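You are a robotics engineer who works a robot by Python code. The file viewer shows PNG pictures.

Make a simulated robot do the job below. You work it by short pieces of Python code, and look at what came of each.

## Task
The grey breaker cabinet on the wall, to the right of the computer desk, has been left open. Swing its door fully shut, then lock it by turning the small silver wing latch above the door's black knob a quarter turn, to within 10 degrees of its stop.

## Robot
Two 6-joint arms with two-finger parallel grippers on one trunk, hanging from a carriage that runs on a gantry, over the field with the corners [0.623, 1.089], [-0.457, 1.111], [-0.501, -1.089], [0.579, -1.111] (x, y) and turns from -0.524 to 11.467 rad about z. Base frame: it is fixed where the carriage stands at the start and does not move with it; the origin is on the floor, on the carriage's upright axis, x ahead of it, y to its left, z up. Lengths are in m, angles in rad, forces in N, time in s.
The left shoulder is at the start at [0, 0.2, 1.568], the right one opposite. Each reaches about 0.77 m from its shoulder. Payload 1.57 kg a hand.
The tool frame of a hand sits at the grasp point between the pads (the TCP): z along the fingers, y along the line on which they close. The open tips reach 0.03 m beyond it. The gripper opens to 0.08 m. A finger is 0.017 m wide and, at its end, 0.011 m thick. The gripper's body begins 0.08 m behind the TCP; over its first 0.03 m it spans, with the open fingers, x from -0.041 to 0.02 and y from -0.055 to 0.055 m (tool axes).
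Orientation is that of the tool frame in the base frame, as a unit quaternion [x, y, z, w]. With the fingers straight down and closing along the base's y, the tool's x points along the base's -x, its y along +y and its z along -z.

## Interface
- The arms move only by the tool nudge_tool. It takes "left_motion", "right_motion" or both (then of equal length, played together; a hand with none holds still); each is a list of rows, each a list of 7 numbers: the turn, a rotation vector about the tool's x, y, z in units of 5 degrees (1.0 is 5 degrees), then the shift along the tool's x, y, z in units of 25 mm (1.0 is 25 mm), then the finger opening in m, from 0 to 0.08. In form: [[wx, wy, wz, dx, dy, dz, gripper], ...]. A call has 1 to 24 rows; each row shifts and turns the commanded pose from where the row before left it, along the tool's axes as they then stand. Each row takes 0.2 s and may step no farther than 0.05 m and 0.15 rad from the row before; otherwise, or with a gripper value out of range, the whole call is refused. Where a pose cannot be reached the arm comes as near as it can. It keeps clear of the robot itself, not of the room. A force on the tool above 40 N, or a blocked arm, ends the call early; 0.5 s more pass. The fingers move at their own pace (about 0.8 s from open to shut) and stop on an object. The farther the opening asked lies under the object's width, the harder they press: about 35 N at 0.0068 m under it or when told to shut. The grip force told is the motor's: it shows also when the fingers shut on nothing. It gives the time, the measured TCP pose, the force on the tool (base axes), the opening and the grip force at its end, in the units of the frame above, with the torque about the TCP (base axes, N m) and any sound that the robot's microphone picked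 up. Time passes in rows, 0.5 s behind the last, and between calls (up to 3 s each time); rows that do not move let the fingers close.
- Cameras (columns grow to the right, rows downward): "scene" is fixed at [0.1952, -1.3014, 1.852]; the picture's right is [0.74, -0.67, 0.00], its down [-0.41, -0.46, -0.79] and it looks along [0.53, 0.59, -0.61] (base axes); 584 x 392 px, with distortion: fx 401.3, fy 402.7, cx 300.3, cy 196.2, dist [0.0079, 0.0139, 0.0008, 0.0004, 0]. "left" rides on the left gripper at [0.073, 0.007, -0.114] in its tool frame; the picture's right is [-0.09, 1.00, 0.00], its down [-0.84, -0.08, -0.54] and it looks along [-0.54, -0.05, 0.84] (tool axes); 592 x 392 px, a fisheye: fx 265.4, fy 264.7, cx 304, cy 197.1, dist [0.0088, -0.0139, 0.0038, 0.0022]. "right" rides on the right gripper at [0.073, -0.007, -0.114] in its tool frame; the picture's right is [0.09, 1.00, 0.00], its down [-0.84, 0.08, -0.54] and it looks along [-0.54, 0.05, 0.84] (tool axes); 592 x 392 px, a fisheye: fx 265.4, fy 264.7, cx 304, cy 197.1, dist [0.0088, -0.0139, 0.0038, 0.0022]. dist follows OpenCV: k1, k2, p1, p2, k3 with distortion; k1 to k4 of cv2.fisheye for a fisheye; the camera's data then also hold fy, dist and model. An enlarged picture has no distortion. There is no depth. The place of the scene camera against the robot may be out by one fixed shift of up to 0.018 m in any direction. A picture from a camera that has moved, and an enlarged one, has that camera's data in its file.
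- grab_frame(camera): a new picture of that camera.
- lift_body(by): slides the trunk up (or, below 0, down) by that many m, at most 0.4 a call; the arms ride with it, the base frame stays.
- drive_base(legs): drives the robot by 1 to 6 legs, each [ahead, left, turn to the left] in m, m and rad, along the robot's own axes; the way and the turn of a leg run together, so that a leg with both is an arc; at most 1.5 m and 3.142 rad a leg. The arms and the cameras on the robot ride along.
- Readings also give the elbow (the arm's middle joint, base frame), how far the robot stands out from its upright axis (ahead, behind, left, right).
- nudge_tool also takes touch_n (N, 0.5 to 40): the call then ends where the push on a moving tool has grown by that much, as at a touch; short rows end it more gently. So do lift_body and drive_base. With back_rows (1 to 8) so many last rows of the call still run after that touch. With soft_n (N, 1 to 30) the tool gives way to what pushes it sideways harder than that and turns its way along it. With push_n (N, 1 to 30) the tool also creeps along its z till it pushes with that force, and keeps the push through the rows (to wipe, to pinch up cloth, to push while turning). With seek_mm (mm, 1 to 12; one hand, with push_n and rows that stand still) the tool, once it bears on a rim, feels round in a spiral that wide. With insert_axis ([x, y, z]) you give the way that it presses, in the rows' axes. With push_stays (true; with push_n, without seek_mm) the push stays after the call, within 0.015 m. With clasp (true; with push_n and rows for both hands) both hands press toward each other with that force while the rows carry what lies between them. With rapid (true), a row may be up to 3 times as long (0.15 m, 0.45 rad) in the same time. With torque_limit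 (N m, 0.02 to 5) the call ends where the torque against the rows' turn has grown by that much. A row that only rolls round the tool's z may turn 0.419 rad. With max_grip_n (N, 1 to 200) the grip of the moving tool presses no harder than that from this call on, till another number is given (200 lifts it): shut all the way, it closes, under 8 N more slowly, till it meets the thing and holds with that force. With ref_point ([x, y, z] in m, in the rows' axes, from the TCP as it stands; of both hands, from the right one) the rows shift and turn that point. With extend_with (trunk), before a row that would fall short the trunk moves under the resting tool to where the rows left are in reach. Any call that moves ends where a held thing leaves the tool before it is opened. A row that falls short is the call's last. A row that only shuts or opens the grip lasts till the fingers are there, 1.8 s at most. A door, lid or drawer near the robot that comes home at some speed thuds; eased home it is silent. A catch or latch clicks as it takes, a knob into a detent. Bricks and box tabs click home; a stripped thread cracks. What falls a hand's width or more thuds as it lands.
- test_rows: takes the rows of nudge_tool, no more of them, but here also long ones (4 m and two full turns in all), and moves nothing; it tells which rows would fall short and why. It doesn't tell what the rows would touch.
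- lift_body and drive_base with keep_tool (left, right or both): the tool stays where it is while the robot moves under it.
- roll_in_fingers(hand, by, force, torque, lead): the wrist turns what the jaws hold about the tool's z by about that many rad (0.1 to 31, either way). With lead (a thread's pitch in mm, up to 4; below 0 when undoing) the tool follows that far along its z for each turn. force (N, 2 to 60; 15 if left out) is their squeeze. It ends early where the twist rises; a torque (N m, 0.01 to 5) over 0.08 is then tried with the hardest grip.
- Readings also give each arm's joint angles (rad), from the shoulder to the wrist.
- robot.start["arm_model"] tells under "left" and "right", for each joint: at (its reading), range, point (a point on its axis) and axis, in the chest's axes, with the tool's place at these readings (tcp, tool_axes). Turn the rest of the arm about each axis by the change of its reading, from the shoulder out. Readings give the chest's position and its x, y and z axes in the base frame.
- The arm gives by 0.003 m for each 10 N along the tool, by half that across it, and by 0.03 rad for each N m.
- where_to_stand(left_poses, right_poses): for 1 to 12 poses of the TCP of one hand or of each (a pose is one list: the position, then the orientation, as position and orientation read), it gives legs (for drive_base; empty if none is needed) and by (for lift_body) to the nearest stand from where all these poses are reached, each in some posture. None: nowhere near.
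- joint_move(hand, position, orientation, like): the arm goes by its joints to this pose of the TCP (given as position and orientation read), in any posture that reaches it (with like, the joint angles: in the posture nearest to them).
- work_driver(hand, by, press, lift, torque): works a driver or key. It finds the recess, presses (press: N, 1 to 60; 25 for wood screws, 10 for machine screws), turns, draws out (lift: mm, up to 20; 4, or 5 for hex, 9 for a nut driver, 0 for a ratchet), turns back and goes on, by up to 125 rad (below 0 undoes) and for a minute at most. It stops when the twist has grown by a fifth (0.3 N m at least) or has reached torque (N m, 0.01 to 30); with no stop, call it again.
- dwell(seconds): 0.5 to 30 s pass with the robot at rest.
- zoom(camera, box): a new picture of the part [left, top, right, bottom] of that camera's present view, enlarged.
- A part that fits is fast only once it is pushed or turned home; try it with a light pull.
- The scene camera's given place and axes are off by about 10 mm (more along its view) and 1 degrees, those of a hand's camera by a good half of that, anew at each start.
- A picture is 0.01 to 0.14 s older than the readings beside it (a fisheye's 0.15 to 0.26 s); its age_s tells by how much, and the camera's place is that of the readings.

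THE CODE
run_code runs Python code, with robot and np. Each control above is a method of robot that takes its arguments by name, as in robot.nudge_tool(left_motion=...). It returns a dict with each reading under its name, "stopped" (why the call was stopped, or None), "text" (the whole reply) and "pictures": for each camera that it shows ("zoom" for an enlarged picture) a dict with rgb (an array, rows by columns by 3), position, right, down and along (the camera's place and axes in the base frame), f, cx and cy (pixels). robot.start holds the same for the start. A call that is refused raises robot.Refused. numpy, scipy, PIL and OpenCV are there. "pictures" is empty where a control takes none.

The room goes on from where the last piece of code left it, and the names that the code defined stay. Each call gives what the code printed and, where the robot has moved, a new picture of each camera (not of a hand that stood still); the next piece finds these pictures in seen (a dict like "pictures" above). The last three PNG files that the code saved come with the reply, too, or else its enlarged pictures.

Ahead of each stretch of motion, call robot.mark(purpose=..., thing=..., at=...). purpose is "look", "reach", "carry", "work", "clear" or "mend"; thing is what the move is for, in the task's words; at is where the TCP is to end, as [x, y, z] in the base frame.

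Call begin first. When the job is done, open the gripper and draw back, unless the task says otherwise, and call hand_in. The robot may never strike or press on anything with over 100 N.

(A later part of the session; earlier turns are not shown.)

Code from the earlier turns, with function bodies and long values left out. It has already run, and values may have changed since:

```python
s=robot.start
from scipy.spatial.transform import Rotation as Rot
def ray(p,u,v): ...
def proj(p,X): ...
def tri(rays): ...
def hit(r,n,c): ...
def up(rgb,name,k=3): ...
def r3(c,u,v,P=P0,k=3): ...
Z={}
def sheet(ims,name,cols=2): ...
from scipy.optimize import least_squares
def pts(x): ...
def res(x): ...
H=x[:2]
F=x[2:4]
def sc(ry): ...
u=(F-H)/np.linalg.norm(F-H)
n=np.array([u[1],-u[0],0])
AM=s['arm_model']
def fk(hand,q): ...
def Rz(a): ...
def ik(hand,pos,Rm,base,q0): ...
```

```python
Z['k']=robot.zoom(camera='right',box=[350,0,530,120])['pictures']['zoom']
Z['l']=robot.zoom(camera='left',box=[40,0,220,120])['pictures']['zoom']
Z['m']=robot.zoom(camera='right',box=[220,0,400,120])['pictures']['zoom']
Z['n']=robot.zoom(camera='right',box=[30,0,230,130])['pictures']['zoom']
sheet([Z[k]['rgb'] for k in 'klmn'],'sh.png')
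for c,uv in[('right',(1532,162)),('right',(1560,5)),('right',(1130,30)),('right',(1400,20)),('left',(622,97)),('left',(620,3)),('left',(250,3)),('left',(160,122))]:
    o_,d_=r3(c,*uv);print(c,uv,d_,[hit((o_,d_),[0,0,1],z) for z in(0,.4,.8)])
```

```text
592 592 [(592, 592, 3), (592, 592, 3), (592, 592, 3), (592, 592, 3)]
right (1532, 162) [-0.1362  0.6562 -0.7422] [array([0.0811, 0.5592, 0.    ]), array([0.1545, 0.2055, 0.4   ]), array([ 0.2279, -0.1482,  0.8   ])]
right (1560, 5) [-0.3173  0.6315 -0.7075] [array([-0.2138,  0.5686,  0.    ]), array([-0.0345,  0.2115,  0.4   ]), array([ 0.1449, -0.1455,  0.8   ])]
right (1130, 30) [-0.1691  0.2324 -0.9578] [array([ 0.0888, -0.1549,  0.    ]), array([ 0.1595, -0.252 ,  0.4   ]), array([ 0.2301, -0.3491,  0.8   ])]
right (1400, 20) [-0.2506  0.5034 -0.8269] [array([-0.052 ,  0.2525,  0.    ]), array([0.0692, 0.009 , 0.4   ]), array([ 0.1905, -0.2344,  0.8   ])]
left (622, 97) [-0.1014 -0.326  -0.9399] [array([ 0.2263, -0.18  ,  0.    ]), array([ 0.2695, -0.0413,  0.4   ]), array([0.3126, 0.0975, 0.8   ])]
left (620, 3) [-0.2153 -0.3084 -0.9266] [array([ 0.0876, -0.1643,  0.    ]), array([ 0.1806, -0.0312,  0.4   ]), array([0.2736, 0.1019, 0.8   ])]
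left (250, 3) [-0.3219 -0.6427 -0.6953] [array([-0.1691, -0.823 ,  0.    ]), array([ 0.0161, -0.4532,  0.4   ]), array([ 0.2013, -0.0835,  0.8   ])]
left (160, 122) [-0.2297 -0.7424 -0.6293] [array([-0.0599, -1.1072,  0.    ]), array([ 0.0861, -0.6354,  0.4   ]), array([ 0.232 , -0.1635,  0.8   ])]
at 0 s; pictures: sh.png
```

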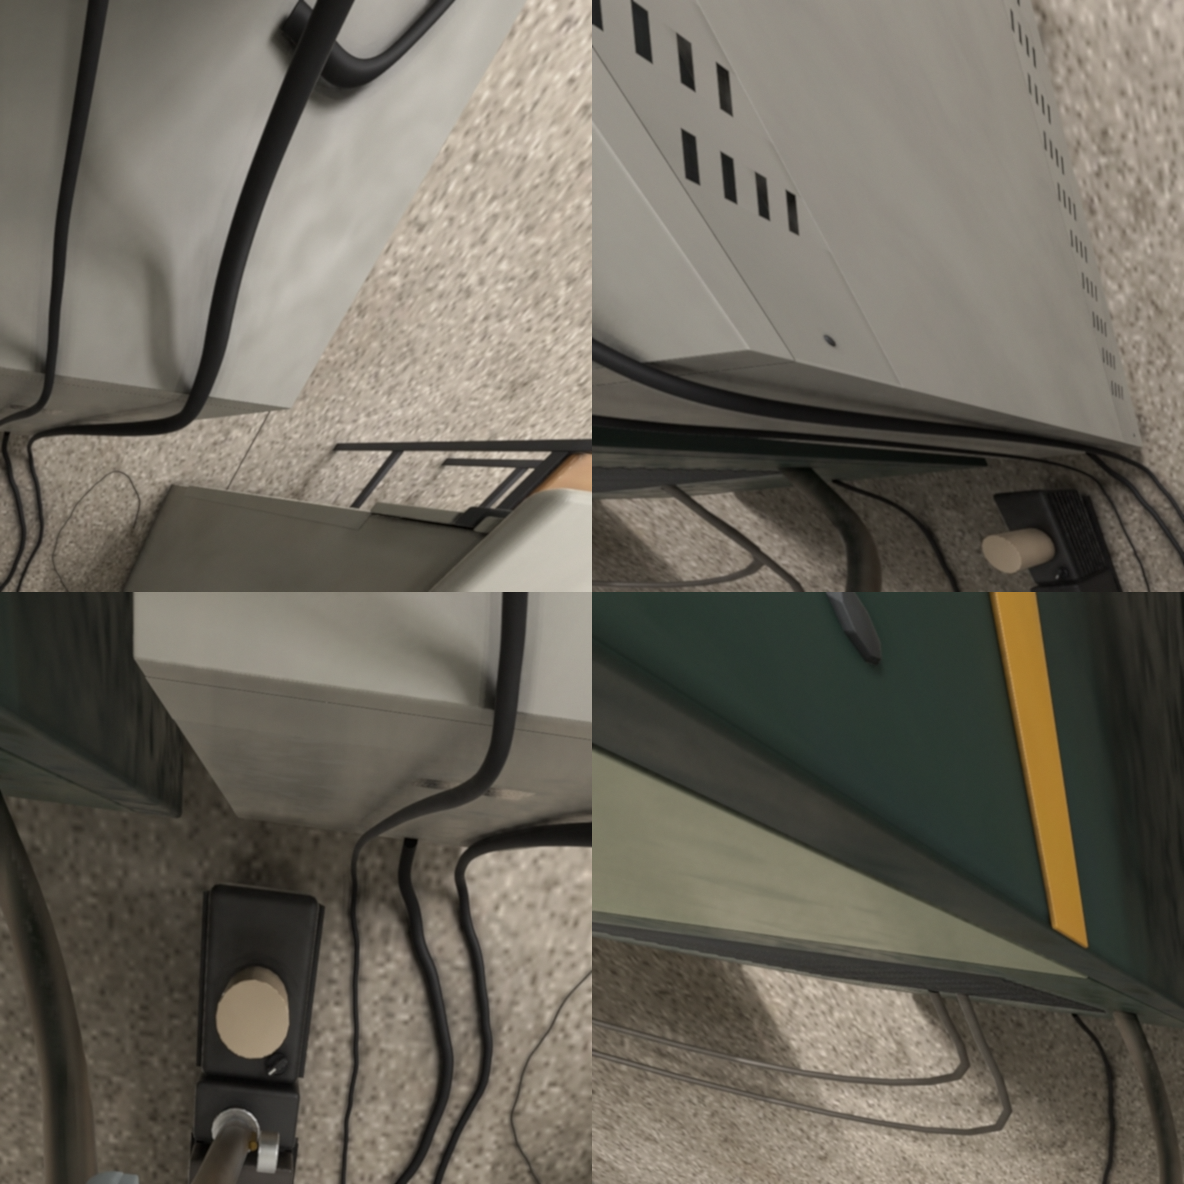

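```python
Hh=np.array([1.005,-0.575])
def toolR(psi,phi=0,roll=0):
    psi,phi=np.radians([psi,phi])
    z=np.array([np.cos(psi)*np.cos(phi),np.sin(psi)*np.cos(phi),-np.sin(phi)])
    y=np.array([-np.sin(psi),np.cos(psi),0]);x=np.cross(y,z)
    return np.c_[x,y,z]@Rz(np.radians(roll))
def door(th,r=.49,z=1.21,off=0.012):
    t=np.radians(th);return np.r_[Hh+r*np.array([np.cos(t),np.sin(t)])+off*np.array([np.sin(t),-np.cos(t)]),z]
def ev(name,tip,Rm,base,q0):
    tcp=tip-.03*Rm[:,2]
    q,e,el,wr=ik('right',tcp,Rm,base,q0)
    lh=np.array(base[:2])+(Rz(base[2])@[.42,.2,0])[:2]
    S=np.array(base[:2])+(Rz(base[2])@[0,-.2,0])[:2];SL=2*np.array(base[:2])-S
    print(name,'q',np.round(q[[0,1,3,4,5,6]],2),'err %.3f'%e,'el',np.round(el,2),'S',np.round(S,2),'SL',np.round(SL,2),'LH',np.round(lh,2))
    return q
A=[.38,.03,-.26,1.568]
q=[0,0,0,1.4,-1.57,1.5,1.57]
for sg in(1,-1):
    q=ev('pre',np.array([.62,-.23,1.21]),toolR(-55),A,[0,0,0,1.4,sg*1.57,1.5,-sg*1.57])
for sg in(1,-1):
  q=[0,0,0,1.4,sg*1.57,1.5,-sg*1.57]
  q=ev('pre',np.array([.62,-.23,1.21]),toolR(-55),A,q)
  if abs(q[4])>1 and ik('right',np.array([.62,-.23,1.21])-.03*toolR(-55)[:,2],toolR(-55),A,q)[1]<.003: qpre=q
q=qpre
for th,psi in[(149,-70),(160,-80),(170,-85),(180,-88)]:
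    q=ev(th,door(th),toolR(psi),A,q)
rel=Rz(-A[2])@(door(180)-[A[0],A[1],0])
for th,h in[(195,-.26),(210,-.24),(225,-.12),(240,.08),(250,.25),(258,.42)]:
    b=door(th)-Rz(h)@rel;B=[b[0],b[1],h,1.568]
    q=ev((th,np.round(B[:3],2)),door(th),toolR(-88+np.degrees(h-A[2])),B,q)
q=ev(270,door(270),toolR(-20),B,q)
q=ev('latch',np.array([.99,-1.078,1.152]),toolR(0),B,q)
q=ev('prelatch',np.array([.93,-1.078,1.152]),toolR(0),B,q)
```

```text
pre q [-1.03 -0.2   1.68  1.59  1.73 -1.48] err 0.000 el [ 0.31 -0.18  1.26] S [ 0.33 -0.16] SL [0.43 0.22] LH [0.84 0.12]
pre q [ 1.87 -1.15  1.67 -1.28  1.45  0.5 ] err 0.046 el [0.47 0.06 1.41] S [ 0.33 -0.16] SL [0.43 0.22] LH [0.84 0.12]
pre q [-1.03 -0.2   1.68  1.59  1.73 -1.48] err 0.000 el [ 0.31 -0.18  1.26] S [ 0.33 -0.16] SL [0.43 0.22] LH [0.84 0.12]
pre q [ 1.87 -1.15  1.67 -1.28  1.45  0.5 ] err 0.046 el [0.47 0.06 1.41] S [ 0.33 -0.16] SL [0.43 0.22] LH [0.84 0.12]
149 q [-0.73 -0.22  1.7   1.58  1.7  -1.48] err 0.000 el [ 0.3  -0.18  1.27] S [ 0.33 -0.16] SL [0.43 0.22] LH [0.84 0.12]
160 q [-0.36 -0.29  1.75  1.56  1.5  -1.46] err 0.000 el [ 0.28 -0.17  1.27] S [ 0.33 -0.16] SL [0.43 0.22] LH [0.84 0.12]
170 q [ 0.08 -0.26  1.73  1.53  1.15 -1.46] err 0.000 el [ 0.28 -0.15  1.27] S [ 0.33 -0.16] SL [0.43 0.22] LH [0.84 0.12]
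180 q [ 0.43 -0.12  1.6   1.5   0.85 -1.46] err 0.000 el [ 0.33 -0.16  1.26] S [ 0.33 -0.16] SL [0.43 0.22] LH [0.84 0.12]
(195, array([ 0.39, -0.1 , -0.26])) q [ 0.43 -0.12  1.6   1.5   0.85 -1.46] err 0.000 el [ 0.34 -0.29  1.26] S [ 0.34 -0.29] SL [0.45 0.1 ] LH [ 0.85 -0.01]
(210, array([ 0.43, -0.22, -0.24])) q [ 0.43 -0.12  1.6   1.5   0.85 -1.46] err 0.000 el [ 0.38 -0.41  1.26] S [ 0.38 -0.41] SL [ 0.48 -0.03] LH [ 0.88 -0.12]
(225, array([ 0.43, -0.34, -0.12])) q [ 0.43 -0.12  1.6   1.5   0.85 -1.46] err 0.000 el [ 0.41 -0.54  1.26] S [ 0.41 -0.54] SL [ 0.46 -0.15] LH [ 0.87 -0.2 ]
(240, array([ 0.42, -0.48,  0.08])) q [ 0.43 -0.12  1.6   1.5   0.85 -1.46] err 0.000 el [ 0.44 -0.68  1.26] S [ 0.44 -0.68] SL [ 0.41 -0.28] LH [ 0.83 -0.25]
(250, array([ 0.42, -0.58,  0.25])) q [ 0.43 -0.12  1.6   1.5   0.85 -1.46] err 0.000 el [ 0.47 -0.77  1.26] S [ 0.47 -0.77] SL [ 0.37 -0.39] LH [ 0.78 -0.28]
(258, array([ 0.41, -0.68,  0.42])) q [ 0.43 -0.12  1.6   1.5   0.85 -1.46] err 0.000 el [ 0.49 -0.86  1.26] S [ 0.5  -0.86] SL [ 0.33 -0.49] LH [ 0.72 -0.32]
270 q [ 0.85  0.07  1.39  2.46 -0.14 -2.47] err 0.000 el [ 0.54 -0.88  1.27] S [ 0.5  -0.86] SL [ 0.33 -0.49] LH [ 0.72 -0.32]
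latch q [ 1.16  0.36  0.71  2.06 -0.87 -2.26] err 0.000 el [ 0.6  -0.95  1.3 ] S [ 0.5  -0.86] SL [ 0.33 -0.49] LH [ 0.72 -0.32]
prelatch q [ 1.31  0.16  1.01  1.88 -0.95 -2.07] err 0.000 el [ 0.55 -0.92  1.27] S [ 0.5  -0.86] SL [ 0.33 -0.49] LH [ 0.72 -0.32]
at 0 s; pictures: none, as the robot has not moved
```

```python
A=[.385,.03,-.35,1.568]
tip_pre=np.array([.615,-.225,1.21]);R_pre=toolR(-55,-5)
qpre=ev('pre',tip_pre,R_pre,A,[-1,-.2,0,1.7,1.57,1.7,-1.5])
q=qpre
for th,psi in[(149,-70),(160,-80),(168,-86),(174,-90)]:
    q=ev(th,door(th),toolR(psi,-5),A,q)
rel=Rz(-A[2])@(door(174)-[A[0],A[1],0])
for th,h in[(190,-.40),(205,-.35),(220,-.2),(235,0),(248,.2),(258,.36)]:
    b=door(th)-Rz(h)@rel;B=[b[0],b[1],h,1.568]
    q=ev((th,np.round(B[:3],2)),door(th),toolR(-90+np.degrees(h-A[2]),-5),B,q)
q=ev(264,door(264),toolR(-35,-10),B,q)
q=ev(270,door(270),toolR(-25,-10),B,q)
q=ev('mid',np.array([.95,-1.07,1.18]),toolR(-12,-5),B,q)
q=ev('prelatch',np.array([.93,-1.078,1.152]),toolR(0),B,q)
q=ev('latch',np.array([.99,-1.078,1.152]),toolR(0),B,q)
q0=np.array(s['right_joint angles'])
for t in np.linspace(0,1,11):
    p,Rm,P=fk('right',q0+(qpre-q0)*t);c=np.array([0,0,1.568]);tip=p+c+.03*Rm[:,2]
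    print(round(t,1),tip,'edge dist %.3f'%np.linalg.norm(tip[:2]-F),'wrist',P[5]+c,'cam',p+c+Rm@[.073,0,-.114])
```

```text
pre q [-1.09 -0.17  1.55  1.51  1.72 -1.4 ] err 0.000 el [ 0.3  -0.17  1.26] S [ 0.32 -0.16] SL [0.45 0.22] LH [0.85 0.07]
149 q [-0.77 -0.17  1.56  1.5   1.66 -1.39] err 0.000 el [ 0.3  -0.17  1.26] S [ 0.32 -0.16] SL [0.45 0.22] LH [0.85 0.07]
160 q [-0.41 -0.23  1.61  1.46  1.48 -1.37] err 0.000 el [ 0.28 -0.16  1.27] S [ 0.32 -0.16] SL [0.45 0.22] LH [0.85 0.07]
168 q [-0.1  -0.19  1.57  1.42  1.27 -1.35] err 0.000 el [ 0.29 -0.15  1.26] S [ 0.32 -0.16] SL [0.45 0.22] LH [0.85 0.07]
174 q [ 0.11 -0.11  1.5   1.39  1.14 -1.33] err 0.000 el [ 0.32 -0.16  1.26] S [ 0.32 -0.16] SL [0.45 0.22] LH [0.85 0.07]
(190, array([ 0.41, -0.1 , -0.4 ])) q [ 0.11 -0.11  1.5   1.39  1.14 -1.33] err 0.000 el [ 0.34 -0.28  1.26] S [ 0.34 -0.28] SL [0.49 0.08] LH [ 0.88 -0.08]
(205, array([ 0.42, -0.23, -0.35])) q [ 0.11 -0.11  1.5   1.39  1.14 -1.33] err 0.000 el [ 0.35 -0.42  1.26] S [ 0.35 -0.42] SL [ 0.49 -0.04] LH [ 0.89 -0.19]
(220, array([ 0.41, -0.37, -0.2 ])) q [ 0.11 -0.11  1.5   1.39  1.14 -1.33] err 0.000 el [ 0.37 -0.56  1.26] S [ 0.37 -0.56] SL [ 0.45 -0.17] LH [ 0.86 -0.25]
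(235, array([ 0.4 , -0.51,  0.  ])) q [ 0.11 -0.11  1.5   1.39  1.14 -1.33] err 0.000 el [ 0.4  -0.71  1.26] S [ 0.4  -0.71] SL [ 0.4  -0.31] LH [ 0.82 -0.31]
(248, array([ 0.41, -0.63,  0.2 ])) q [ 0.11 -0.11  1.5   1.39  1.14 -1.33] err 0.000 el [ 0.45 -0.83  1.26] S [ 0.45 -0.83] SL [ 0.37 -0.44] LH [ 0.78 -0.35]
(258, array([ 0.44, -0.73,  0.36])) q [ 0.11 -0.11  1.5   1.39  1.14 -1.33] err 0.000 el [ 0.51 -0.91  1.26] S [ 0.51 -0.92] SL [ 0.37 -0.54] LH [ 0.76 -0.39]
264 q [ 0.37 -0.07  1.36  0.96  0.75 -0.92] err 0.000 el [ 0.52 -0.92  1.26] S [ 0.51 -0.92] SL [ 0.37 -0.54] LH [ 0.76 -0.39]
270 q [ 0.53  0.05  1.23  0.53  0.54 -0.51] err 0.000 el [ 0.55 -0.92  1.27] S [ 0.51 -0.92] SL [ 0.37 -0.54] LH [ 0.76 -0.39]
mid q [ 0.84 -0.09  1.34 -0.61  0.49  0.58] err 0.000 el [ 0.51 -0.92  1.26] S [ 0.51 -0.92] SL [ 0.37 -0.54] LH [ 0.76 -0.39]
prelatch q [ 1.13 -0.03  1.25 -1.23  0.83  1.09] err 0.000 el [ 0.52 -0.93  1.26] S [ 0.51 -0.92] SL [ 0.37 -0.54] LH [ 0.76 -0.39]
latch q [ 0.98  0.14  1.04 -1.08  0.72  0.95] err 0.000 el [ 0.57 -0.96  1.27] S [ 0.51 -0.92] SL [ 0.37 -0.54] LH [ 0.76 -0.39]
0.0 [ 0.358  -0.4171  0.9703] edge dist 0.206 wrist [ 0.358  -0.4172  1.2253] cam [ 0.285  -0.4171  1.1143]
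0.1 [ 0.4595 -0.3579  0.9681] edge dist 0.092 wrist [ 0.3772 -0.3512  1.2094] cam [ 0.3447 -0.3652  1.0813]
0.2 [ 0.5362 -0.2864  0.9924] edge dist 0.018 wrist [ 0.3823 -0.2843  1.1957] cam [ 0.393  -0.3044  1.0648]
0.3 [ 0.5808 -0.2136  1.0359] edge dist 0.097 wrist [ 0.3738 -0.2198  1.1846] cam [ 0.424  -0.2402  1.0632]
0.4 [ 0.5922 -0.1503  1.0891] edge dist 0.156 wrist [ 0.3528 -0.1607  1.1761] cam [ 0.4342 -0.1793  1.0728]
0.5 [ 0.5745 -0.1052  1.142 ] edge dist 0.191 wrist [ 0.3211 -0.1094  1.1704] cam [ 0.4239 -0.1281  1.0884]
0.6 [ 0.5352 -0.0824  1.1858] edge dist 0.206 wrist [ 0.2813 -0.0679  1.1677] cam [ 0.3959 -0.0907  1.1046]
0.7 [ 0.4827 -0.0812  1.2148] edge dist 0.210 wrist [ 0.2359 -0.0376  1.168 ] cam [ 0.3546 -0.0689  1.1173]
0.8 [ 0.4241 -0.0976  1.2266] edge dist 0.213 wrist [ 0.1879 -0.0189  1.1715] cam [ 0.3045 -0.0617  1.1243]
0.9 [ 0.3636 -0.1259  1.2232] edge dist 0.224 wrist [ 0.1401 -0.0117  1.178 ] cam [ 0.2491 -0.067   1.1259]
1.0 [ 0.3035 -0.1607  1.21  ] edge dist 0.250 wrist [ 0.0953 -0.0152  1.1878] cam [ 0.1911 -0.0821  1.1247]
at 0 s; pictures: none, as the robot has not moved
```

```python
def ss(t,a,b):
    x=np.clip((t-a)/(b-a),0,1);return x*x*(3-2*x)
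def rows_from(p0,R0,poses,grips):
    rows=[];p,R=np.array(p0),R0
    for (pn,Rn),g in zip(poses,grips):
        w=Rot.from_matrix(R.T@Rn).as_rotvec();d=R.T@(pn-p)
        rows.append([*(w/np.radians(5)),*(d/.025),float(g)]);p,R=pn,Rn
    return [[float(v) for v in r] for r in rows]
def cur(r,hand='right'):
    return np.array(r[hand+'_position']),Rot.from_quat(r[hand+'_orientation']).as_matrix()
def steps(rows):
    a=np.array(rows);return np.round(np.linalg.norm(a[:,3:6],axis=1)*.025,3),np.round(np.linalg.norm(a[:,:3],axis=1)*np.radians(5),3)
win=[(0,.95),(0,.7),(0,1),(0,.8),(.05,.95),(.1,1),(0,1)]
def qpath(t): return np.array([q0[i]+(qpre[i]-q0[i])*ss(t,*win[i]) for i in range(7)])
c=np.array([0,0,1.568])
ts=np.linspace(0,1,401);PP=[fk('right',qpath(t)) for t in ts]
dl=[max(np.linalg.norm(PP[i+1][0]-PP[i][0])/.05,Rot.from_matrix(PP[i][1].T@PP[i+1][1]).magnitude()/.15) for i in range(400)]
cum=np.r_[0,np.cumsum(dl)];print('min rows',cum[-1])
N=22;w=np.minimum(1,np.minimum(np.arange(1,N+1),np.arange(N,0,-1))/2.5);tk=np.interp(np.cumsum(w)/w.sum()*cum[-1],cum,ts)
poses=[]
for t in tk:
    p,Rm,P=fk('right',qpath(t));poses.append((p+c,Rm));tip=p+c+.03*Rm[:,2]
    print(round(t,2),np.round(qpath(t),2),np.round(tip,3),'edge %.3f'%np.linalg.norm(tip[:2]-F),'cam',np.round(p+c+Rm@[.073,0,-.114],2))
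p0,R0=cur(s)
rows1=rows_from(p0,R0,poses,np.clip(np.linspace(.07,-.04,N),0,.08));print(steps(rows1))
print(robot.test_rows(right_motion=rows1)['text'])
```

```text
min rows 17.69990088514099
0.08 [ 0.51  0.79  0.    0.17  0.   -0.96 -0.56] [ 0.361 -0.402  0.962] edge 0.195 cam [ 0.29 -0.41  1.11]
0.14 [ 0.45  0.73  0.    0.24  0.04 -0.95 -0.59] [ 0.37  -0.371  0.949] edge 0.170 cam [ 0.29 -0.38  1.09]
0.19 [ 0.38  0.65  0.    0.33  0.1  -0.89 -0.63] [ 0.39  -0.333  0.935] edge 0.136 cam [ 0.3  -0.35  1.07]
0.23 [ 0.3   0.57  0.    0.43  0.16 -0.8  -0.66] [ 0.411 -0.295  0.926] edge 0.108 cam [ 0.31 -0.32  1.05]
0.27 [ 0.22  0.5   0.    0.51  0.23 -0.71 -0.7 ] [ 0.43  -0.258  0.924] edge 0.094 cam [ 0.32 -0.29  1.03]
0.31 [ 0.15  0.42  0.    0.6   0.3  -0.61 -0.74] [ 0.445 -0.223  0.926] edge 0.098 cam [ 0.32 -0.26  1.02]
0.34 [ 0.07  0.36  0.    0.68  0.36 -0.5  -0.77] [ 0.458 -0.189  0.935] edge 0.116 cam [ 0.33 -0.24  1.01]
0.37 [-0.    0.29  0.    0.76  0.43 -0.39 -0.81] [ 0.467 -0.158  0.948] edge 0.140 cam [ 0.33 -0.21  1.01]
0.4 [-0.08  0.23  0.    0.84  0.51 -0.27 -0.84] [ 0.473 -0.129  0.967] edge 0.166 cam [ 0.33 -0.18  1.01]
0.43 [-0.16  0.16  0.    0.92  0.58 -0.14 -0.88] [ 0.474 -0.104  0.991] edge 0.190 cam [ 0.33 -0.16  1.01]
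0.46 [-0.24  0.1   0.    1.01  0.66 -0.01 -0.92] [ 0.472 -0.083  1.018] edge 0.210 cam [ 0.32 -0.14  1.02]
0.49 [-0.32  0.04  0.    1.09  0.74  0.13 -0.96] [ 0.465 -0.067  1.05 ] edge 0.227 cam [ 0.31 -0.12  1.03]
0.53 [-0.41 -0.02  0.    1.17  0.82  0.28 -1.01] [ 0.455 -0.058  1.084] edge 0.238 cam [ 0.31 -0.11  1.05]
0.56 [-0.5  -0.07  0.    1.25  0.91  0.44 -1.05] [ 0.442 -0.056  1.118] edge 0.245 cam [ 0.3  -0.1   1.06]
0.6 [-0.59 -0.11  0.    1.33  1.    0.6  -1.1 ] [ 0.427 -0.06   1.152] edge 0.246 cam [ 0.29 -0.09  1.08]
0.64 [-0.69 -0.15  0.    1.41  1.1   0.78 -1.15] [ 0.411 -0.069  1.182] edge 0.244 cam [ 0.27 -0.08  1.1 ]
0.68 [-0.78 -0.17  0.    1.47  1.19  0.96 -1.2 ] [ 0.394 -0.082  1.207] edge 0.241 cam [ 0.26 -0.07  1.11]
0.73 [-0.87 -0.17  0.    1.52  1.29  1.15 -1.25] [ 0.378 -0.096  1.223] edge 0.239 cam [ 0.25 -0.07  1.13]
0.79 [-0.97 -0.17  0.    1.55  1.38  1.34 -1.3 ] [ 0.356 -0.113  1.223] edge 0.239 cam [ 0.23 -0.07  1.13]
0.85 [-1.05 -0.17  0.    1.55  1.46  1.53 -1.35] [ 0.331 -0.133  1.213] edge 0.244 cam [ 0.21 -0.07  1.13]
0.92 [-1.09 -0.17  0.    1.55  1.51  1.66 -1.38] [ 0.311 -0.151  1.209] edge 0.249 cam [ 0.2  -0.08  1.12]
1.0 [-1.09 -0.17  0.    1.55  1.51  1.72 -1.4 ] [ 0.303 -0.161  1.21 ] edge 0.250 cam [ 0.19 -0.08  1.12]
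(array([0.017, 0.035, 0.043, 0.043, 0.039, 0.037, 0.035, 0.033, 0.032,
       0.032, 0.032, 0.033, 0.034, 0.034, 0.034, 0.033, 0.03 , 0.025,
       0.025, 0.03 , 0.024, 0.011]), array([0.046, 0.077, 0.115, 0.129, 0.13 , 0.13 , 0.13 , 0.13 , 0.13 ,
       0.13 , 0.13 , 0.13 , 0.13 , 0.13 , 0.13 , 0.13 , 0.13 , 0.13 ,
       0.129, 0.13 , 0.104, 0.052]))
right hand would fall short: row 5, 6, 7, 8, 9, 10, 11, 12, 13, 14, 15, 16, 17, 18, 19, 20, 21 (row 5: joint 3 at its end (1 is at the shoulder); short by 0.019 m and 0.07 rad; another posture of the arm reaches the last pose; with extend_with the robot looks for a place from which the rows are in reach)
at 0 s; pictures: scene
```

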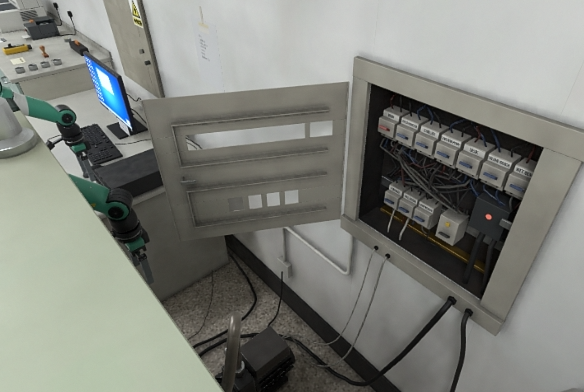

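```python
q1=q0.copy();q1[0]=-0.05;q1[6]=-0.75;q1[5]=-0.93
N=9;w=np.minimum(1,np.minimum(np.arange(1,N+1),np.arange(N,0,-1))/2);tk=np.cumsum(w)/w.sum()
poses=[(fk('right',q0+(q1-q0)*t)[0]+c,fk('right',q0+(q1-q0)*t)[1]) for t in tk]
rows1=rows_from(p0,R0,poses,np.clip(np.linspace(.06,-.04,N),0,.08));print(steps(rows1))
print([round(np.linalg.norm(p[:2]-F),3) for p,_ in poses],poses[-1][0])
print(robot.test_rows(right_motion=rows1)['text'])
for t in np.linspace(0,1,11):
    p,Rm,P=fk('right',q1+(qpre-q1)*t);tip=p+c+.03*Rm[:,2]
    print(round(t,1),tip,'edge dist %.3f'%np.linalg.norm(tip[:2]-F),'wrist',P[5]+c,'cam',p+c+Rm@[.073,0,-.114])
```

```text
(array([0.015, 0.031, 0.031, 0.031, 0.031, 0.032, 0.032, 0.032, 0.016]), array([0.05, 0.1 , 0.1 , 0.1 , 0.1 , 0.1 , 0.1 , 0.1 , 0.05]))
[np.float64(0.191), np.float64(0.163), np.float64(0.138), np.float64(0.118), np.float64(0.105), np.float64(0.104), np.float64(0.114), np.float64(0.132), np.float64(0.144)] [ 0.4251 -0.1784  1.0004]
every row is in reach
0.0 [ 0.426  -0.1783  0.9704] edge dist 0.144 wrist [ 0.4184 -0.1787  1.2253] cam [ 0.3709 -0.2309  1.1128]
0.1 [ 0.4824 -0.1006  0.9702] edge dist 0.191 wrist [ 0.4017 -0.1371  1.2094] cam [ 0.3933 -0.1751  1.0823]
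0.2 [ 0.5213 -0.0311  0.9958] edge dist 0.257 wrist [ 0.3786 -0.0994  1.1957] cam [ 0.4081 -0.1207  1.0679]
0.3 [0.5402 0.0218 1.0397] edge dist 0.311 wrist [ 0.3499 -0.0666  1.1846] cam [ 0.4125 -0.0729  1.0675]
0.4 [0.5397 0.052  1.0927] edge dist 0.341 wrist [ 0.3168 -0.0397  1.1761] cam [ 0.4055 -0.0364  1.0772]
0.5 [0.5225 0.0571 1.1449] edge dist 0.345 wrist [ 0.2805 -0.0191  1.1704] cam [ 0.3876 -0.0142  1.092 ]
0.6 [0.4926 0.0385 1.1879] edge dist 0.328 wrist [ 0.2422 -0.0052  1.1677] cam [ 0.3604 -0.0069  1.1071]
0.7 [0.4538 0.0008 1.216 ] edge dist 0.296 wrist [0.2033 0.0018 1.168 ] cam [ 0.3257 -0.0131  1.1186]
0.8 [ 0.4085 -0.0493  1.2272] edge dist 0.263 wrist [0.1651 0.0022 1.1715] cam [ 0.2852 -0.03    1.1248]
0.9 [ 0.3583 -0.105   1.2234] edge dist 0.243 wrist [ 0.1287 -0.0037  1.178 ] cam [ 0.2401 -0.0541  1.126 ]
1.0 [ 0.3035 -0.1607  1.21  ] edge dist 0.250 wrist [ 0.0953 -0.0152  1.1878] cam [ 0.1911 -0.0821  1.1247]
at 0 s; pictures: scene
```

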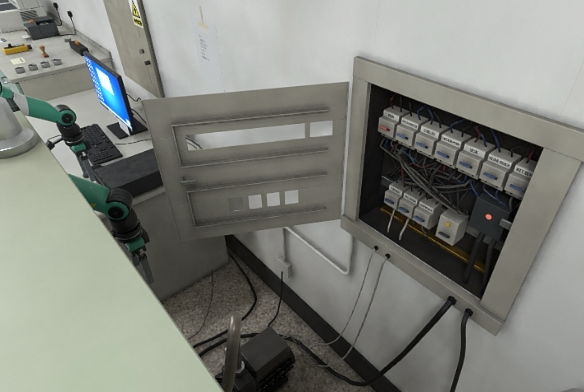

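```python
q1=q0.copy();q1[0]=0.08;q1[6]=-0.62;q1[5]=-0.95
N=7;w=np.minimum(1,np.minimum(np.arange(1,N+1),np.arange(N,0,-1))/2);tk=np.cumsum(w)/w.sum()
poses=[(fk('right',q0+(q1-q0)*t)[0]+c,fk('right',q0+(q1-q0)*t)[1]) for t in tk]
rows1=rows_from(p0,R0,poses,np.clip(np.linspace(.05,-.05,N),0,.08))
md=min(np.linalg.norm((lambda p,Rm,P:(p+.03*Rm[:,2])[:2])(*fk('right',q1+(qpre-q1)*t))-F) for t in np.linspace(0,1,41));print(md)
assert md>.09
pp,RR,_=fk('right',qpre)
robot.mark(purpose='reach',thing='breaker cabinet door',at=[float(v) for v in pp+c])
def show(r,hand='right'):
    print('stopped',r['stopped'],'t',r['time'])
    for k in r:
        if k.startswith(hand) or k.startswith('robot') or 'sound' in k or k.startswith('chest p'): print(' ',k,r[k])
r=robot.nudge_tool(right_motion=rows1);show(r)
if r['stopped'] is None:
    r=robot.joint_move(hand='right',position=[float(v) for v in pp+c],orientation=[float(v) for v in Rot.from_matrix(RR).as_quat()],like=[float(v) for v in qpre])
    print(r['text'])
```

```text
0.10909038721286148
stopped None t 2.1
  right_position [0.4191, -0.234, 1.0002]
  right_orientation [-0.267, 0.964, -0.001, 0.003]
  right_ft_force [-0.2, 0.5, -0.2]
  right_wrist_torque [0.04, -0.01, 0.02]
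  right_width 0.0
  right_gripper_force 27.5
  right_joint angles [0.082, 0.812, 0.0, 0.166, -0.002, -0.97, -0.623]
  right_elbow [0.2417, -0.2229, 1.3826]
  right joints allow a turn about the tool's z of [3.491, -2.269]
  robot x, y, heading [-0.002, -0.0024, -0.003]
  chest position [-0.0003, -0.0003, 1.568]
time: 5.8
left_position: [0.4186, 0.1999, 0.9998]
left_orientation: [-0.001, 1.0, 0.0, 0.001]
left_ft_force: [0.1, 0.3, 0.3]
left_wrist_torque: [0.0, -0.01, 0.01]
left_width: 0.0799
left_gripper_force: 0.0
left_joint angles: [0.0, 0.829, 0.0, 0.131, 0.0, -0.958, 0.0]
left_elbow: [0.2443, 0.2002, 1.3874]
right_position: [0.2789, -0.1425, 1.2074]
right_orientation: [0.203, 0.644, -0.219, 0.704]
right_ft_force: [0.7, -0.1, 0.7]
right_wrist_torque: [-0.02, 0.0, -0.01]
right_width: 0.0
right_gripper_force: 27.4
right_joint angles: [-1.093, -0.168, 0.0, 1.553, 1.508, 1.716, -1.395]
right_elbow: [-0.0051, -0.2144, 1.2625]
trunk travel left (down, up): [-0.567, 0.069]
robot x, y, heading: [-0.002, -0.0024, -0.003]
stands out: [0.46, 0.094, 0.263, 0.285]
chest position: [-0.0003, -0.0003, 1.5679]
chest axes: [[1.0, 0.0, 0.0], [0.0, 1.0, 0.0], [0.0, 0.0, 1.0]]
at 6 s; pictures: scene, right
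```

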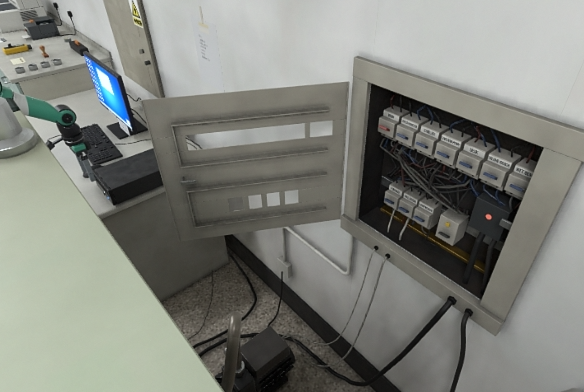

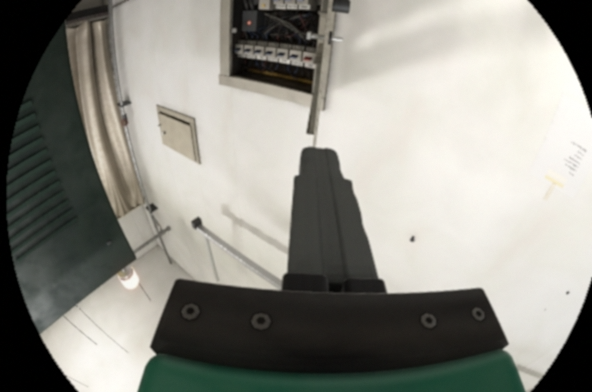

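```python
P1=seen
Z['p1']=robot.zoom(camera='right',box=[295,0,365,70])['pictures']['zoom']
Z['p2']=robot.zoom(camera='right',box=[210,0,360,150])['pictures']['zoom']
sheet([Z[k]['rgb'] for k in ('p1','p2')],'sh.png')
print({a:b for a,b in Z['p1'].items() if a!='rgb'})
```

```text
592 592 [(592, 592, 3), (592, 592, 3)]
{'position': array([ 0.1883, -0.0871,  1.1234]), 'right': array([ 0.5768,  0.812 , -0.0892]), 'down': array([-0.4592,  0.4126,  0.7867]), 'along': array([ 0.6756, -0.4127,  0.6108]), 'f': 1404.2, 'cx': 121.0, 'cy': 1322.8, 'age_s': 0.215}
at 6 s; pictures: sh.png
```

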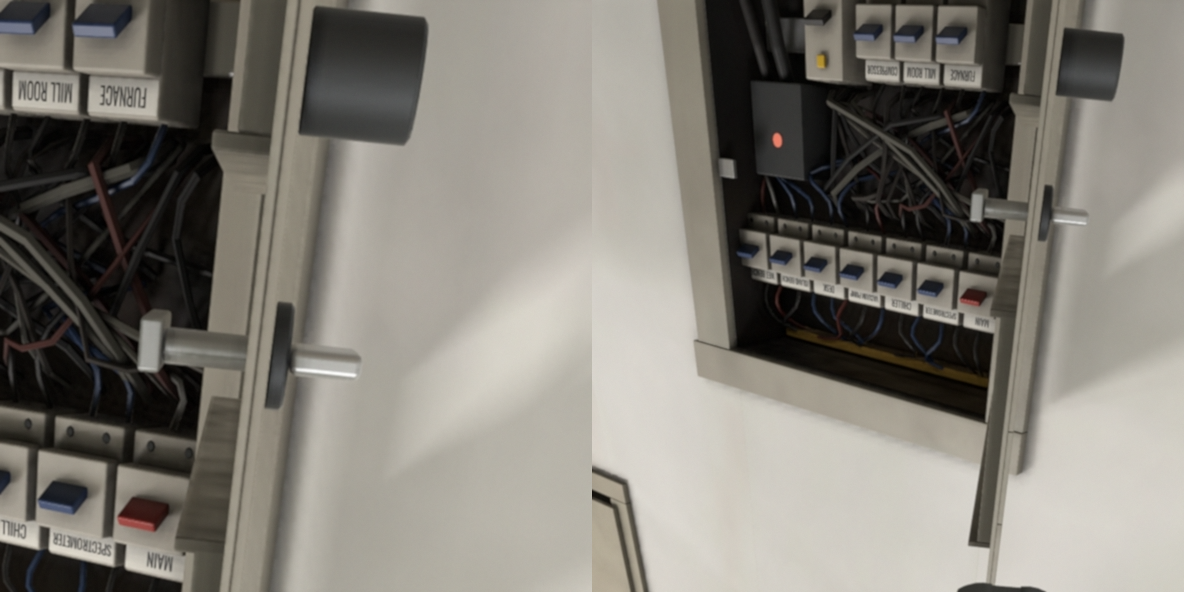

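```python
print('latch back',tri([sc(ray(Z['h'],194,103)),ray(Z['p1'],250,354)]))
print('keeper',tri([sc(ray(Z['i'],236,188)),ray(Z['p2'],143,177)]))
print('frame TL',tri([sc(ray(Z['a'],187,50)),ray(Z['p2'],420,472)]))
print('frame inTR',tri([sc(ray(Z['f'],388,133)),ray(Z['p2'],137,347)]))
print('frame outTR',tri([sc(ray(Z['f'],575,204)),ray(Z['p2'],105,340)]))
for nm,uv in dict(wing_tip_a=(360,352),wing_tip_b=(358,379),wing_base=(292,360),ros_a=(285,303),ros_b=(272,408),doorface=(272,356),knob_a=(425,20),knob_b=(408,143),knob_base=(305,72),tongue=(152,340)).items():
    X=hit(ray(Z['p1'],*uv),[u[0],u[1],0],u@H+.503);print(nm,X,'off %.4f'%((X[:2]-H)@n[:2]))
```

```text
latch back (array([ 0.5699, -0.3138,  1.146 ]), [0.0009184422559105842, 0.0009184422559106747])
keeper (array([ 1.0426, -1.0652,  1.1849]), [0.0031997179335348886, 0.003199717933534911])
frame TL (array([ 1.0314, -0.5654,  1.4558]), [0.007932151340522012, 0.00793215134052158])
frame inTR (array([ 1.0317, -1.0946,  1.4034]), [0.00621253667598342, 0.006212536675983689])
frame outTR (array([ 1.0294, -1.1677,  1.4053]), [0.004937720983671292, 0.00493772098367104])
wing_tip_a [ 0.5851 -0.2906  1.1422] off 0.0318
wing_tip_b [ 0.5854 -0.2901  1.148 ] off 0.0324
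wing_base [ 0.5763 -0.3054  1.1455] off 0.0146
ros_a [ 0.5744 -0.3086  1.1338] off 0.0109
ros_b [ 0.5745 -0.3084  1.1564] off 0.0111
doorface [ 0.5736 -0.3099  1.1452] off 0.0093
knob_a [ 0.5865 -0.2883  1.0785] off 0.0345
knob_b [ 0.5869 -0.2877  1.1003] off 0.0352
knob_base [ 0.5732 -0.3106  1.0897] off 0.0085
tongue [ 0.5575 -0.337   1.1447] off -0.0222
at 6 s; pictures: none, as the robot has not moved
```

```python
Hh=np.array([1.012,-0.571])
def leg(a,b):
    d=Rz(-a[2])[:2,:2]@(np.array(b[:2])-np.array(a[:2]));th=b[2]-a[2]
    if abs(th)<1e-6: return [float(d[0]),float(d[1]),0.]
    V=np.array([[np.sin(th),-(1-np.cos(th))],[1-np.cos(th),np.sin(th)]])/th
    v=np.linalg.solve(V,d);return [float(v[0]),float(v[1]),float(th)]
L1=leg([0,0,0],A);print(L1)
robot.mark(purpose='reach',thing='breaker cabinet door',at=[float(v) for v in tip_pre-.03*R_pre[:,2]])
r=robot.drive_base(legs=[L1]);print(r['text'])
```

```text
[0.375811744015578, 0.0970681229103048, -0.35]
time: 8.3
left_position: [0.8485, 0.0744, 0.9997]
left_orientation: [0.174, 0.985, 0.0, 0.001]
left_ft_force: [-0.6, 0.1, 1.3]
left_wrist_torque: [0.0, 0.0, 0.02]
left_width: 0.0799
left_gripper_force: 0.1
left_joint angles: [0.0, 0.829, 0.0, 0.131, 0.0, -0.958, 0.0]
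left_elbow: [0.6873, 0.1345, 1.387]
right_position: [0.6005, -0.2013, 1.2074]
right_orientation: [0.311, 0.6, -0.337, 0.655]
right_ft_force: [-0.8, 0.5, -0.4]
right_wrist_torque: [-0.01, 0.0, -0.01]
right_width: 0.0
right_gripper_force: 27.2
right_joint angles: [-1.093, -0.168, 0.0, 1.553, 1.508, 1.716, -1.393]
right_elbow: [0.3025, -0.1686, 1.263]
trunk travel left (down, up): [-0.567, 0.069]
robot x, y, heading: [0.3863, 0.0297, -0.348]
stands out: [0.46, 0.094, 0.263, 0.285]
chest position: [0.3861, 0.0298, 1.5681]
chest axes: [[0.9399, -0.3414, 0.0], [0.3414, 0.9399, 0.0], [0.0, 0.0, 1.0]]
at 8 s; pictures: scene, right, left
```

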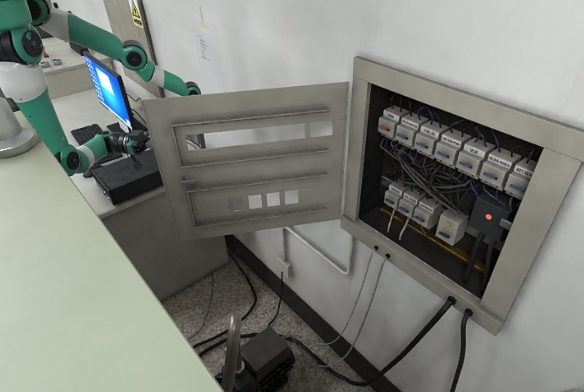

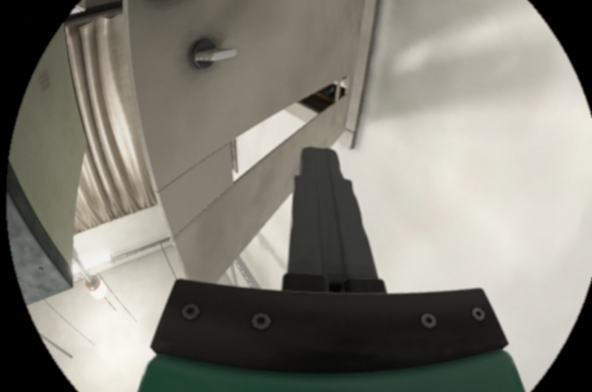

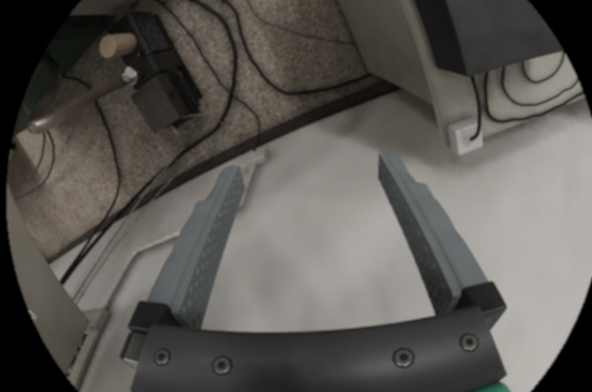

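```python
P2=seen
Z['q1']=robot.zoom(camera='right',box=[178,18,250,90])['pictures']['zoom']
Z['q2']=robot.zoom(camera='right',box=[110,0,370,260])['pictures']['zoom']
sheet([Z[k]['rgb'] for k in ('q1','q2')],'sh.png')
```

```text
592 592 [(592, 592, 3), (592, 592, 3)]
at 8 s; pictures: sh.png
```

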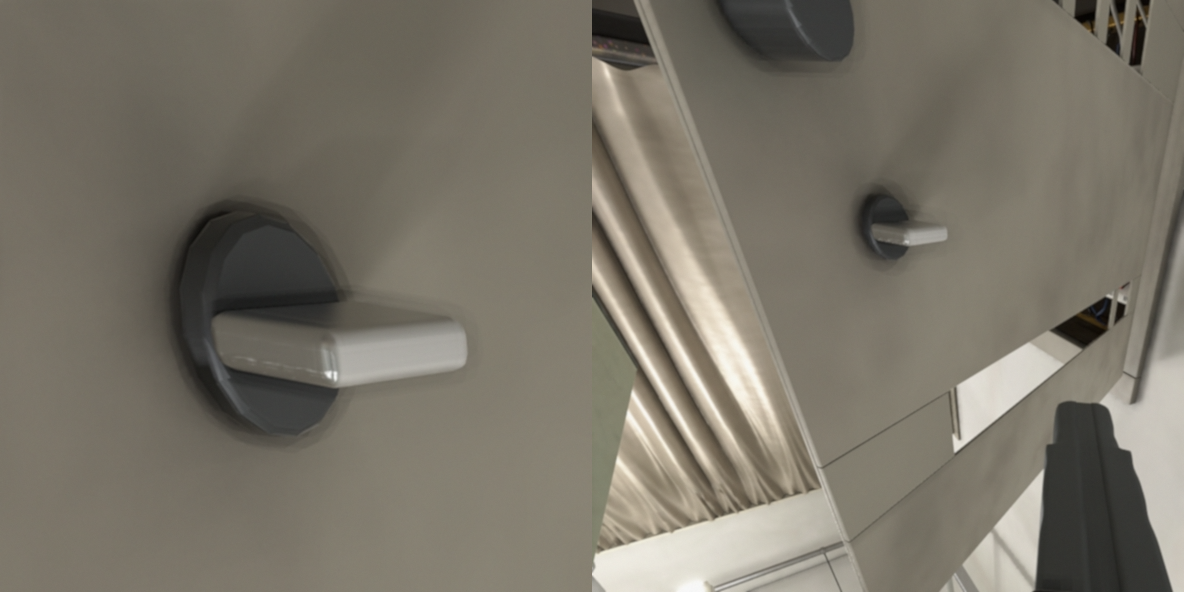

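```python
print('wing tip mid',tri([ray(Z['q1'],400,350),ray(Z['p1'],360,365)]))
print('rosette',tri([ray(Z['q1'],272,325),ray(Z['p1'],287,357)]))
t=np.radians(149.3);u2=np.array([np.cos(t),np.sin(t),0]);n2=np.array([np.sin(t),-np.cos(t),0]);H3=np.r_[Hh,0]
for nm,p,uv,off in[('wing tip near',Z['q1'],(332,360),.023),('wing tip far',Z['q1'],(466,342),.023),('slot corner lo',Z['q2'],(948-592,391),0),('slot corner hi',Z['q2'],(955-592,455),0),('edge',Z['q2'],(818-592,467),0)]:
    X=hit(ray(p,*uv),n2,n2@H3+off);print(nm,X,'r %.4f'%((X-H3)@u2))
def path(keys,N,ease=2):
    # keys: list of (tip, psi, phi, roll); resampled by path length, eased at both ends
    from scipy.interpolate import PchipInterpolator
    K=np.array([[*k[0],*k[1:]] for k in keys],float)
    d=np.r_[0,np.cumsum(np.maximum(np.linalg.norm(np.diff(K[:,:3],axis=0),axis=1),np.abs(np.diff(K[:,3:],axis=0)).max(1)*.003))]
    f=PchipInterpolator(d,K);w=np.minimum(1,np.minimum(np.arange(1,N+1),np.arange(N,0,-1))/ease)
    out=[]
    for v in f(np.cumsum(w)/w.sum()*d[-1]):
        Rm=toolR(*v[3:6]);out.append((v[:3]-.03*Rm[:,2],Rm))
    return out
p0,R0=cur(r)
zc=1.205
keys=[(p0+.03*R0[:,2],-55,-5,0),(door(149.3,.50,zc,.04),-66,-5,0),(door(149.3,.50,zc,.008),-71,-5,0),(door(155,.50,zc,.008),-76,-5,0),(door(162,.50,zc,.008),-82,-5,0),(door(168,.50,zc,.008),-86,-5,0),(door(174,.50,zc,.008),-90,-5,0)]
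poses=path(keys,24,3);rows2=rows_from(p0,R0,poses,[0]*24);print(steps(rows2))
print(robot.test_rows(right_motion=rows2)['text'])
```

```text
wing tip mid (array([ 0.5947, -0.2948,  1.1465]), [0.0010181355027046454, 0.0010181355027044704])
rosette (array([ 0.585 , -0.3118,  1.1464]), [0.0008725731038115816, 0.0008725731038114893])
wing tip near [ 0.5855 -0.291   1.148 ] r 0.5097
wing tip far [ 0.6064 -0.3034  1.1477] r 0.4854
slot corner lo [ 0.6105 -0.3326  1.2354] r 0.4669
slot corner hi [ 0.6112 -0.333   1.2842] r 0.4661
edge [ 0.5316 -0.2858  1.2351] r 0.5587
(array([0.004, 0.009, 0.013, 0.013, 0.013, 0.013, 0.013, 0.013, 0.013,
       0.013, 0.013, 0.013, 0.013, 0.014, 0.014, 0.014, 0.014, 0.014,
       0.014, 0.014, 0.014, 0.014, 0.009, 0.005]), array([0.024, 0.033, 0.047, 0.045, 0.043, 0.041, 0.038, 0.03 , 0.025,
       0.023, 0.023, 0.024, 0.025, 0.024, 0.023, 0.021, 0.019, 0.018,
       0.018, 0.018, 0.019, 0.019, 0.012, 0.006]))
every row is in reach
at 8 s; pictures: scene
```

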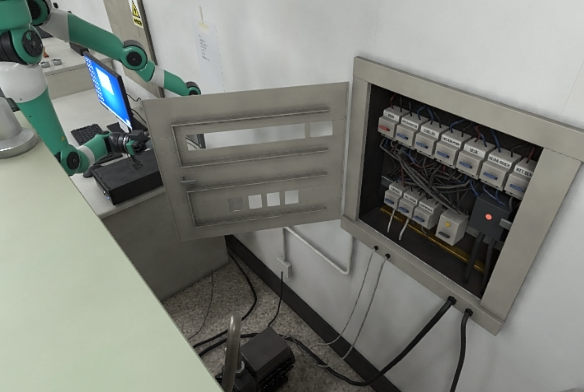

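```python
robot.mark(purpose='work',thing='breaker cabinet door',at=[float(v) for v in poses[-1][0]])
r=robot.nudge_tool(right_motion=rows2);print(r['text'])
```

```text
time: 13.5
left_position: [0.849, 0.0742, 0.9997]
left_orientation: [0.174, 0.985, 0.0, 0.001]
left_ft_force: [0.2, 0.4, -0.6]
left_wrist_torque: [-0.01, 0.02, 0.01]
left_width: 0.0799
left_gripper_force: 0.0
left_joint angles: [0.0, 0.829, 0.0, 0.131, 0.0, -0.958, 0.0]
left_elbow: [0.6862, 0.1339, 1.3898]
right_position: [0.5137, -0.4793, 1.2013]
right_orientation: [-0.48, -0.475, 0.521, -0.521]
right_ft_force: [-0.6, 0.4, 0.5]
right_wrist_torque: [0.01, 0.01, 0.0]
right_width: 0.0
right_gripper_force: 26.8
right_joint angles: [0.115, -0.124, 0.0, 1.485, 1.375, 1.141, -1.295]
right_elbow: [0.3134, -0.1585, 1.2618]
right joints allow a turn about the tool's z of: [4.189, -1.571]
trunk travel left (down, up): [-0.567, 0.069]
robot x, y, heading: [0.3867, 0.0297, -0.348]
stands out: [0.46, 0.094, 0.263, 0.468]
chest position: [0.3865, 0.0298, 1.5681]
chest axes: [[0.9399, -0.3416, 0.0], [0.3416, 0.9399, 0.0], [0.0, 0.0, 1.0]]
at 14 s; pictures: scene, right
```

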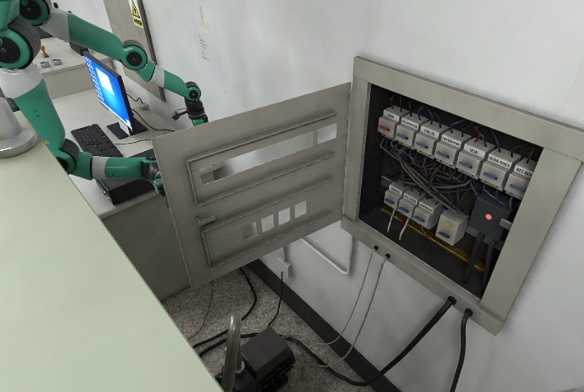

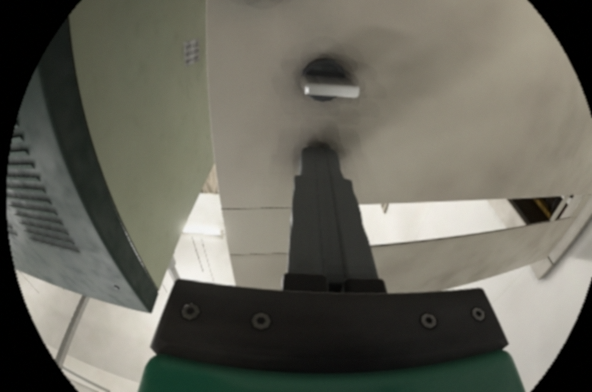

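```python
P3=seen
Z['s1']=robot.zoom(camera='right',box=[290,45,370,125])['pictures']['zoom']
Z['s2']=robot.zoom(camera='scene',box=[183,205,228,235])['pictures']['zoom']
Z['s3']=robot.zoom(camera='right',box=[20,60,300,340])['pictures']['zoom']
Z['s4']=robot.zoom(camera='scene',box=[0,0,300,200])['pictures']['zoom']
sheet([Z[k]['rgb'] for k in ('s1','s2','s3','s4')],'sh.png')
```

```text
592 592 [(592, 592, 3), (391, 584, 3), (592, 592, 3), (391, 584, 3)]
at 14 s; pictures: sh.png
```

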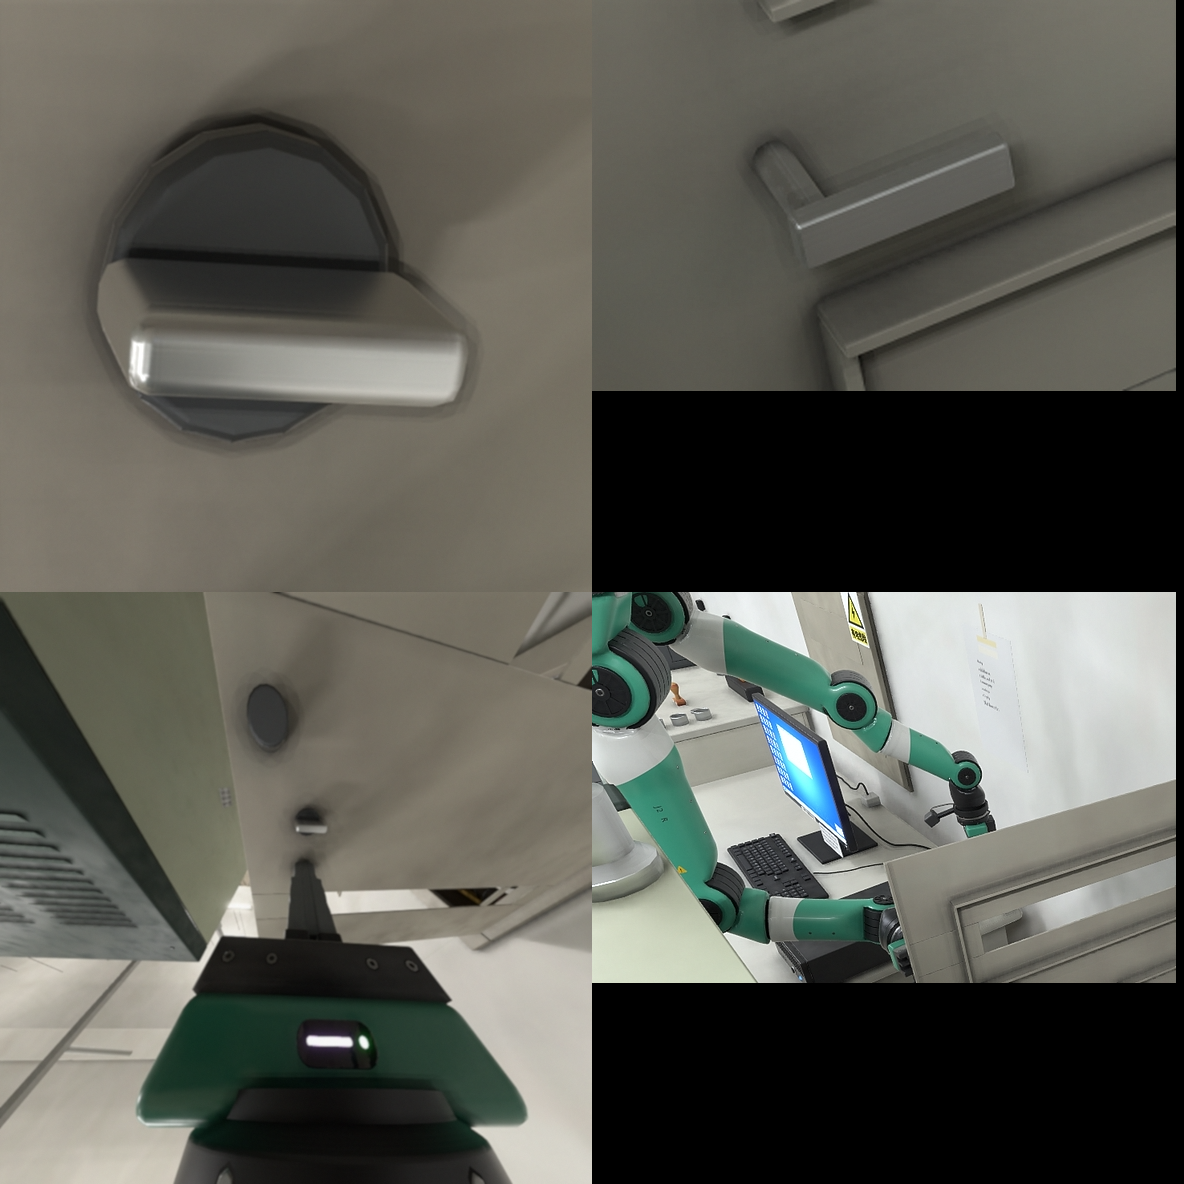

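```python
print('machine corner',tri([ray(P3['right'],153,311),ray(P2['right'],75,284),ray(P1['right'],135,260),sc(ray(Z['g'],80,200))]))
Lb0=tri([sc(ray(Z['h'],194,103)),ray(Z['p1'],250,354)])[0]
print('latch back, z fixed',hit(sc(ray(Z['h'],194,103)),[0,0,1],1.146),hit(sc(ray(Z['s2'],182,160)),[0,0,1],1.146))
a_,b_=ray(Z['s1'],130,362),ray(Z['s1'],467,371)
ang=np.arccos(a_[1]@b_[1]);print('ang',ang)
for yy in(-.490,-.496,-.502):
    pa,pb=hit(a_,[.1,1,0],.0515+yy),hit(b_,[.1,1,0],.0515+yy);print(pa,pb,np.linalg.norm(pa-pb),(pa+pb)/2)
print('rosette',hit(ray(Z['s1'],250,283),[0,1,0],-.511))
p0,R0=cur(r);tip=p0+.03*R0[:,2];print('tip',tip,np.linalg.norm(tip[:2]-Hh),np.degrees(np.arctan2(*(tip[:2]-Hh)[::-1])))
```

```text
machine corner (array([ 0.247 , -0.5693,  1.5834]), [0.004649346385057627, 0.007839912471849873, 0.012137946442977894, 0.015229466379096475])
latch back, z fixed [ 0.5705 -0.3123  1.146 ] [ 0.5091 -0.5021  1.146 ]
ang 0.19810592956902412
[ 0.5113 -0.4896  1.1469] [ 0.5361 -0.4921  1.1459] 0.024933953327379018 [ 0.5237 -0.4909  1.1464]
[ 0.5114 -0.4956  1.1485] [ 0.5374 -0.4982  1.1474] 0.026214697441447058 [ 0.5244 -0.4969  1.148 ]
[ 0.5115 -0.5016  1.15  ] [ 0.5388 -0.5044  1.149 ] 0.02749544155551489 [ 0.5252 -0.503   1.1495]
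rosette [ 0.521  -0.511   1.1454]
tip [ 0.5135 -0.5092  1.2039] 0.5022746543306652 172.9307899237815
at 14 s; pictures: none, as the robot has not moved
```

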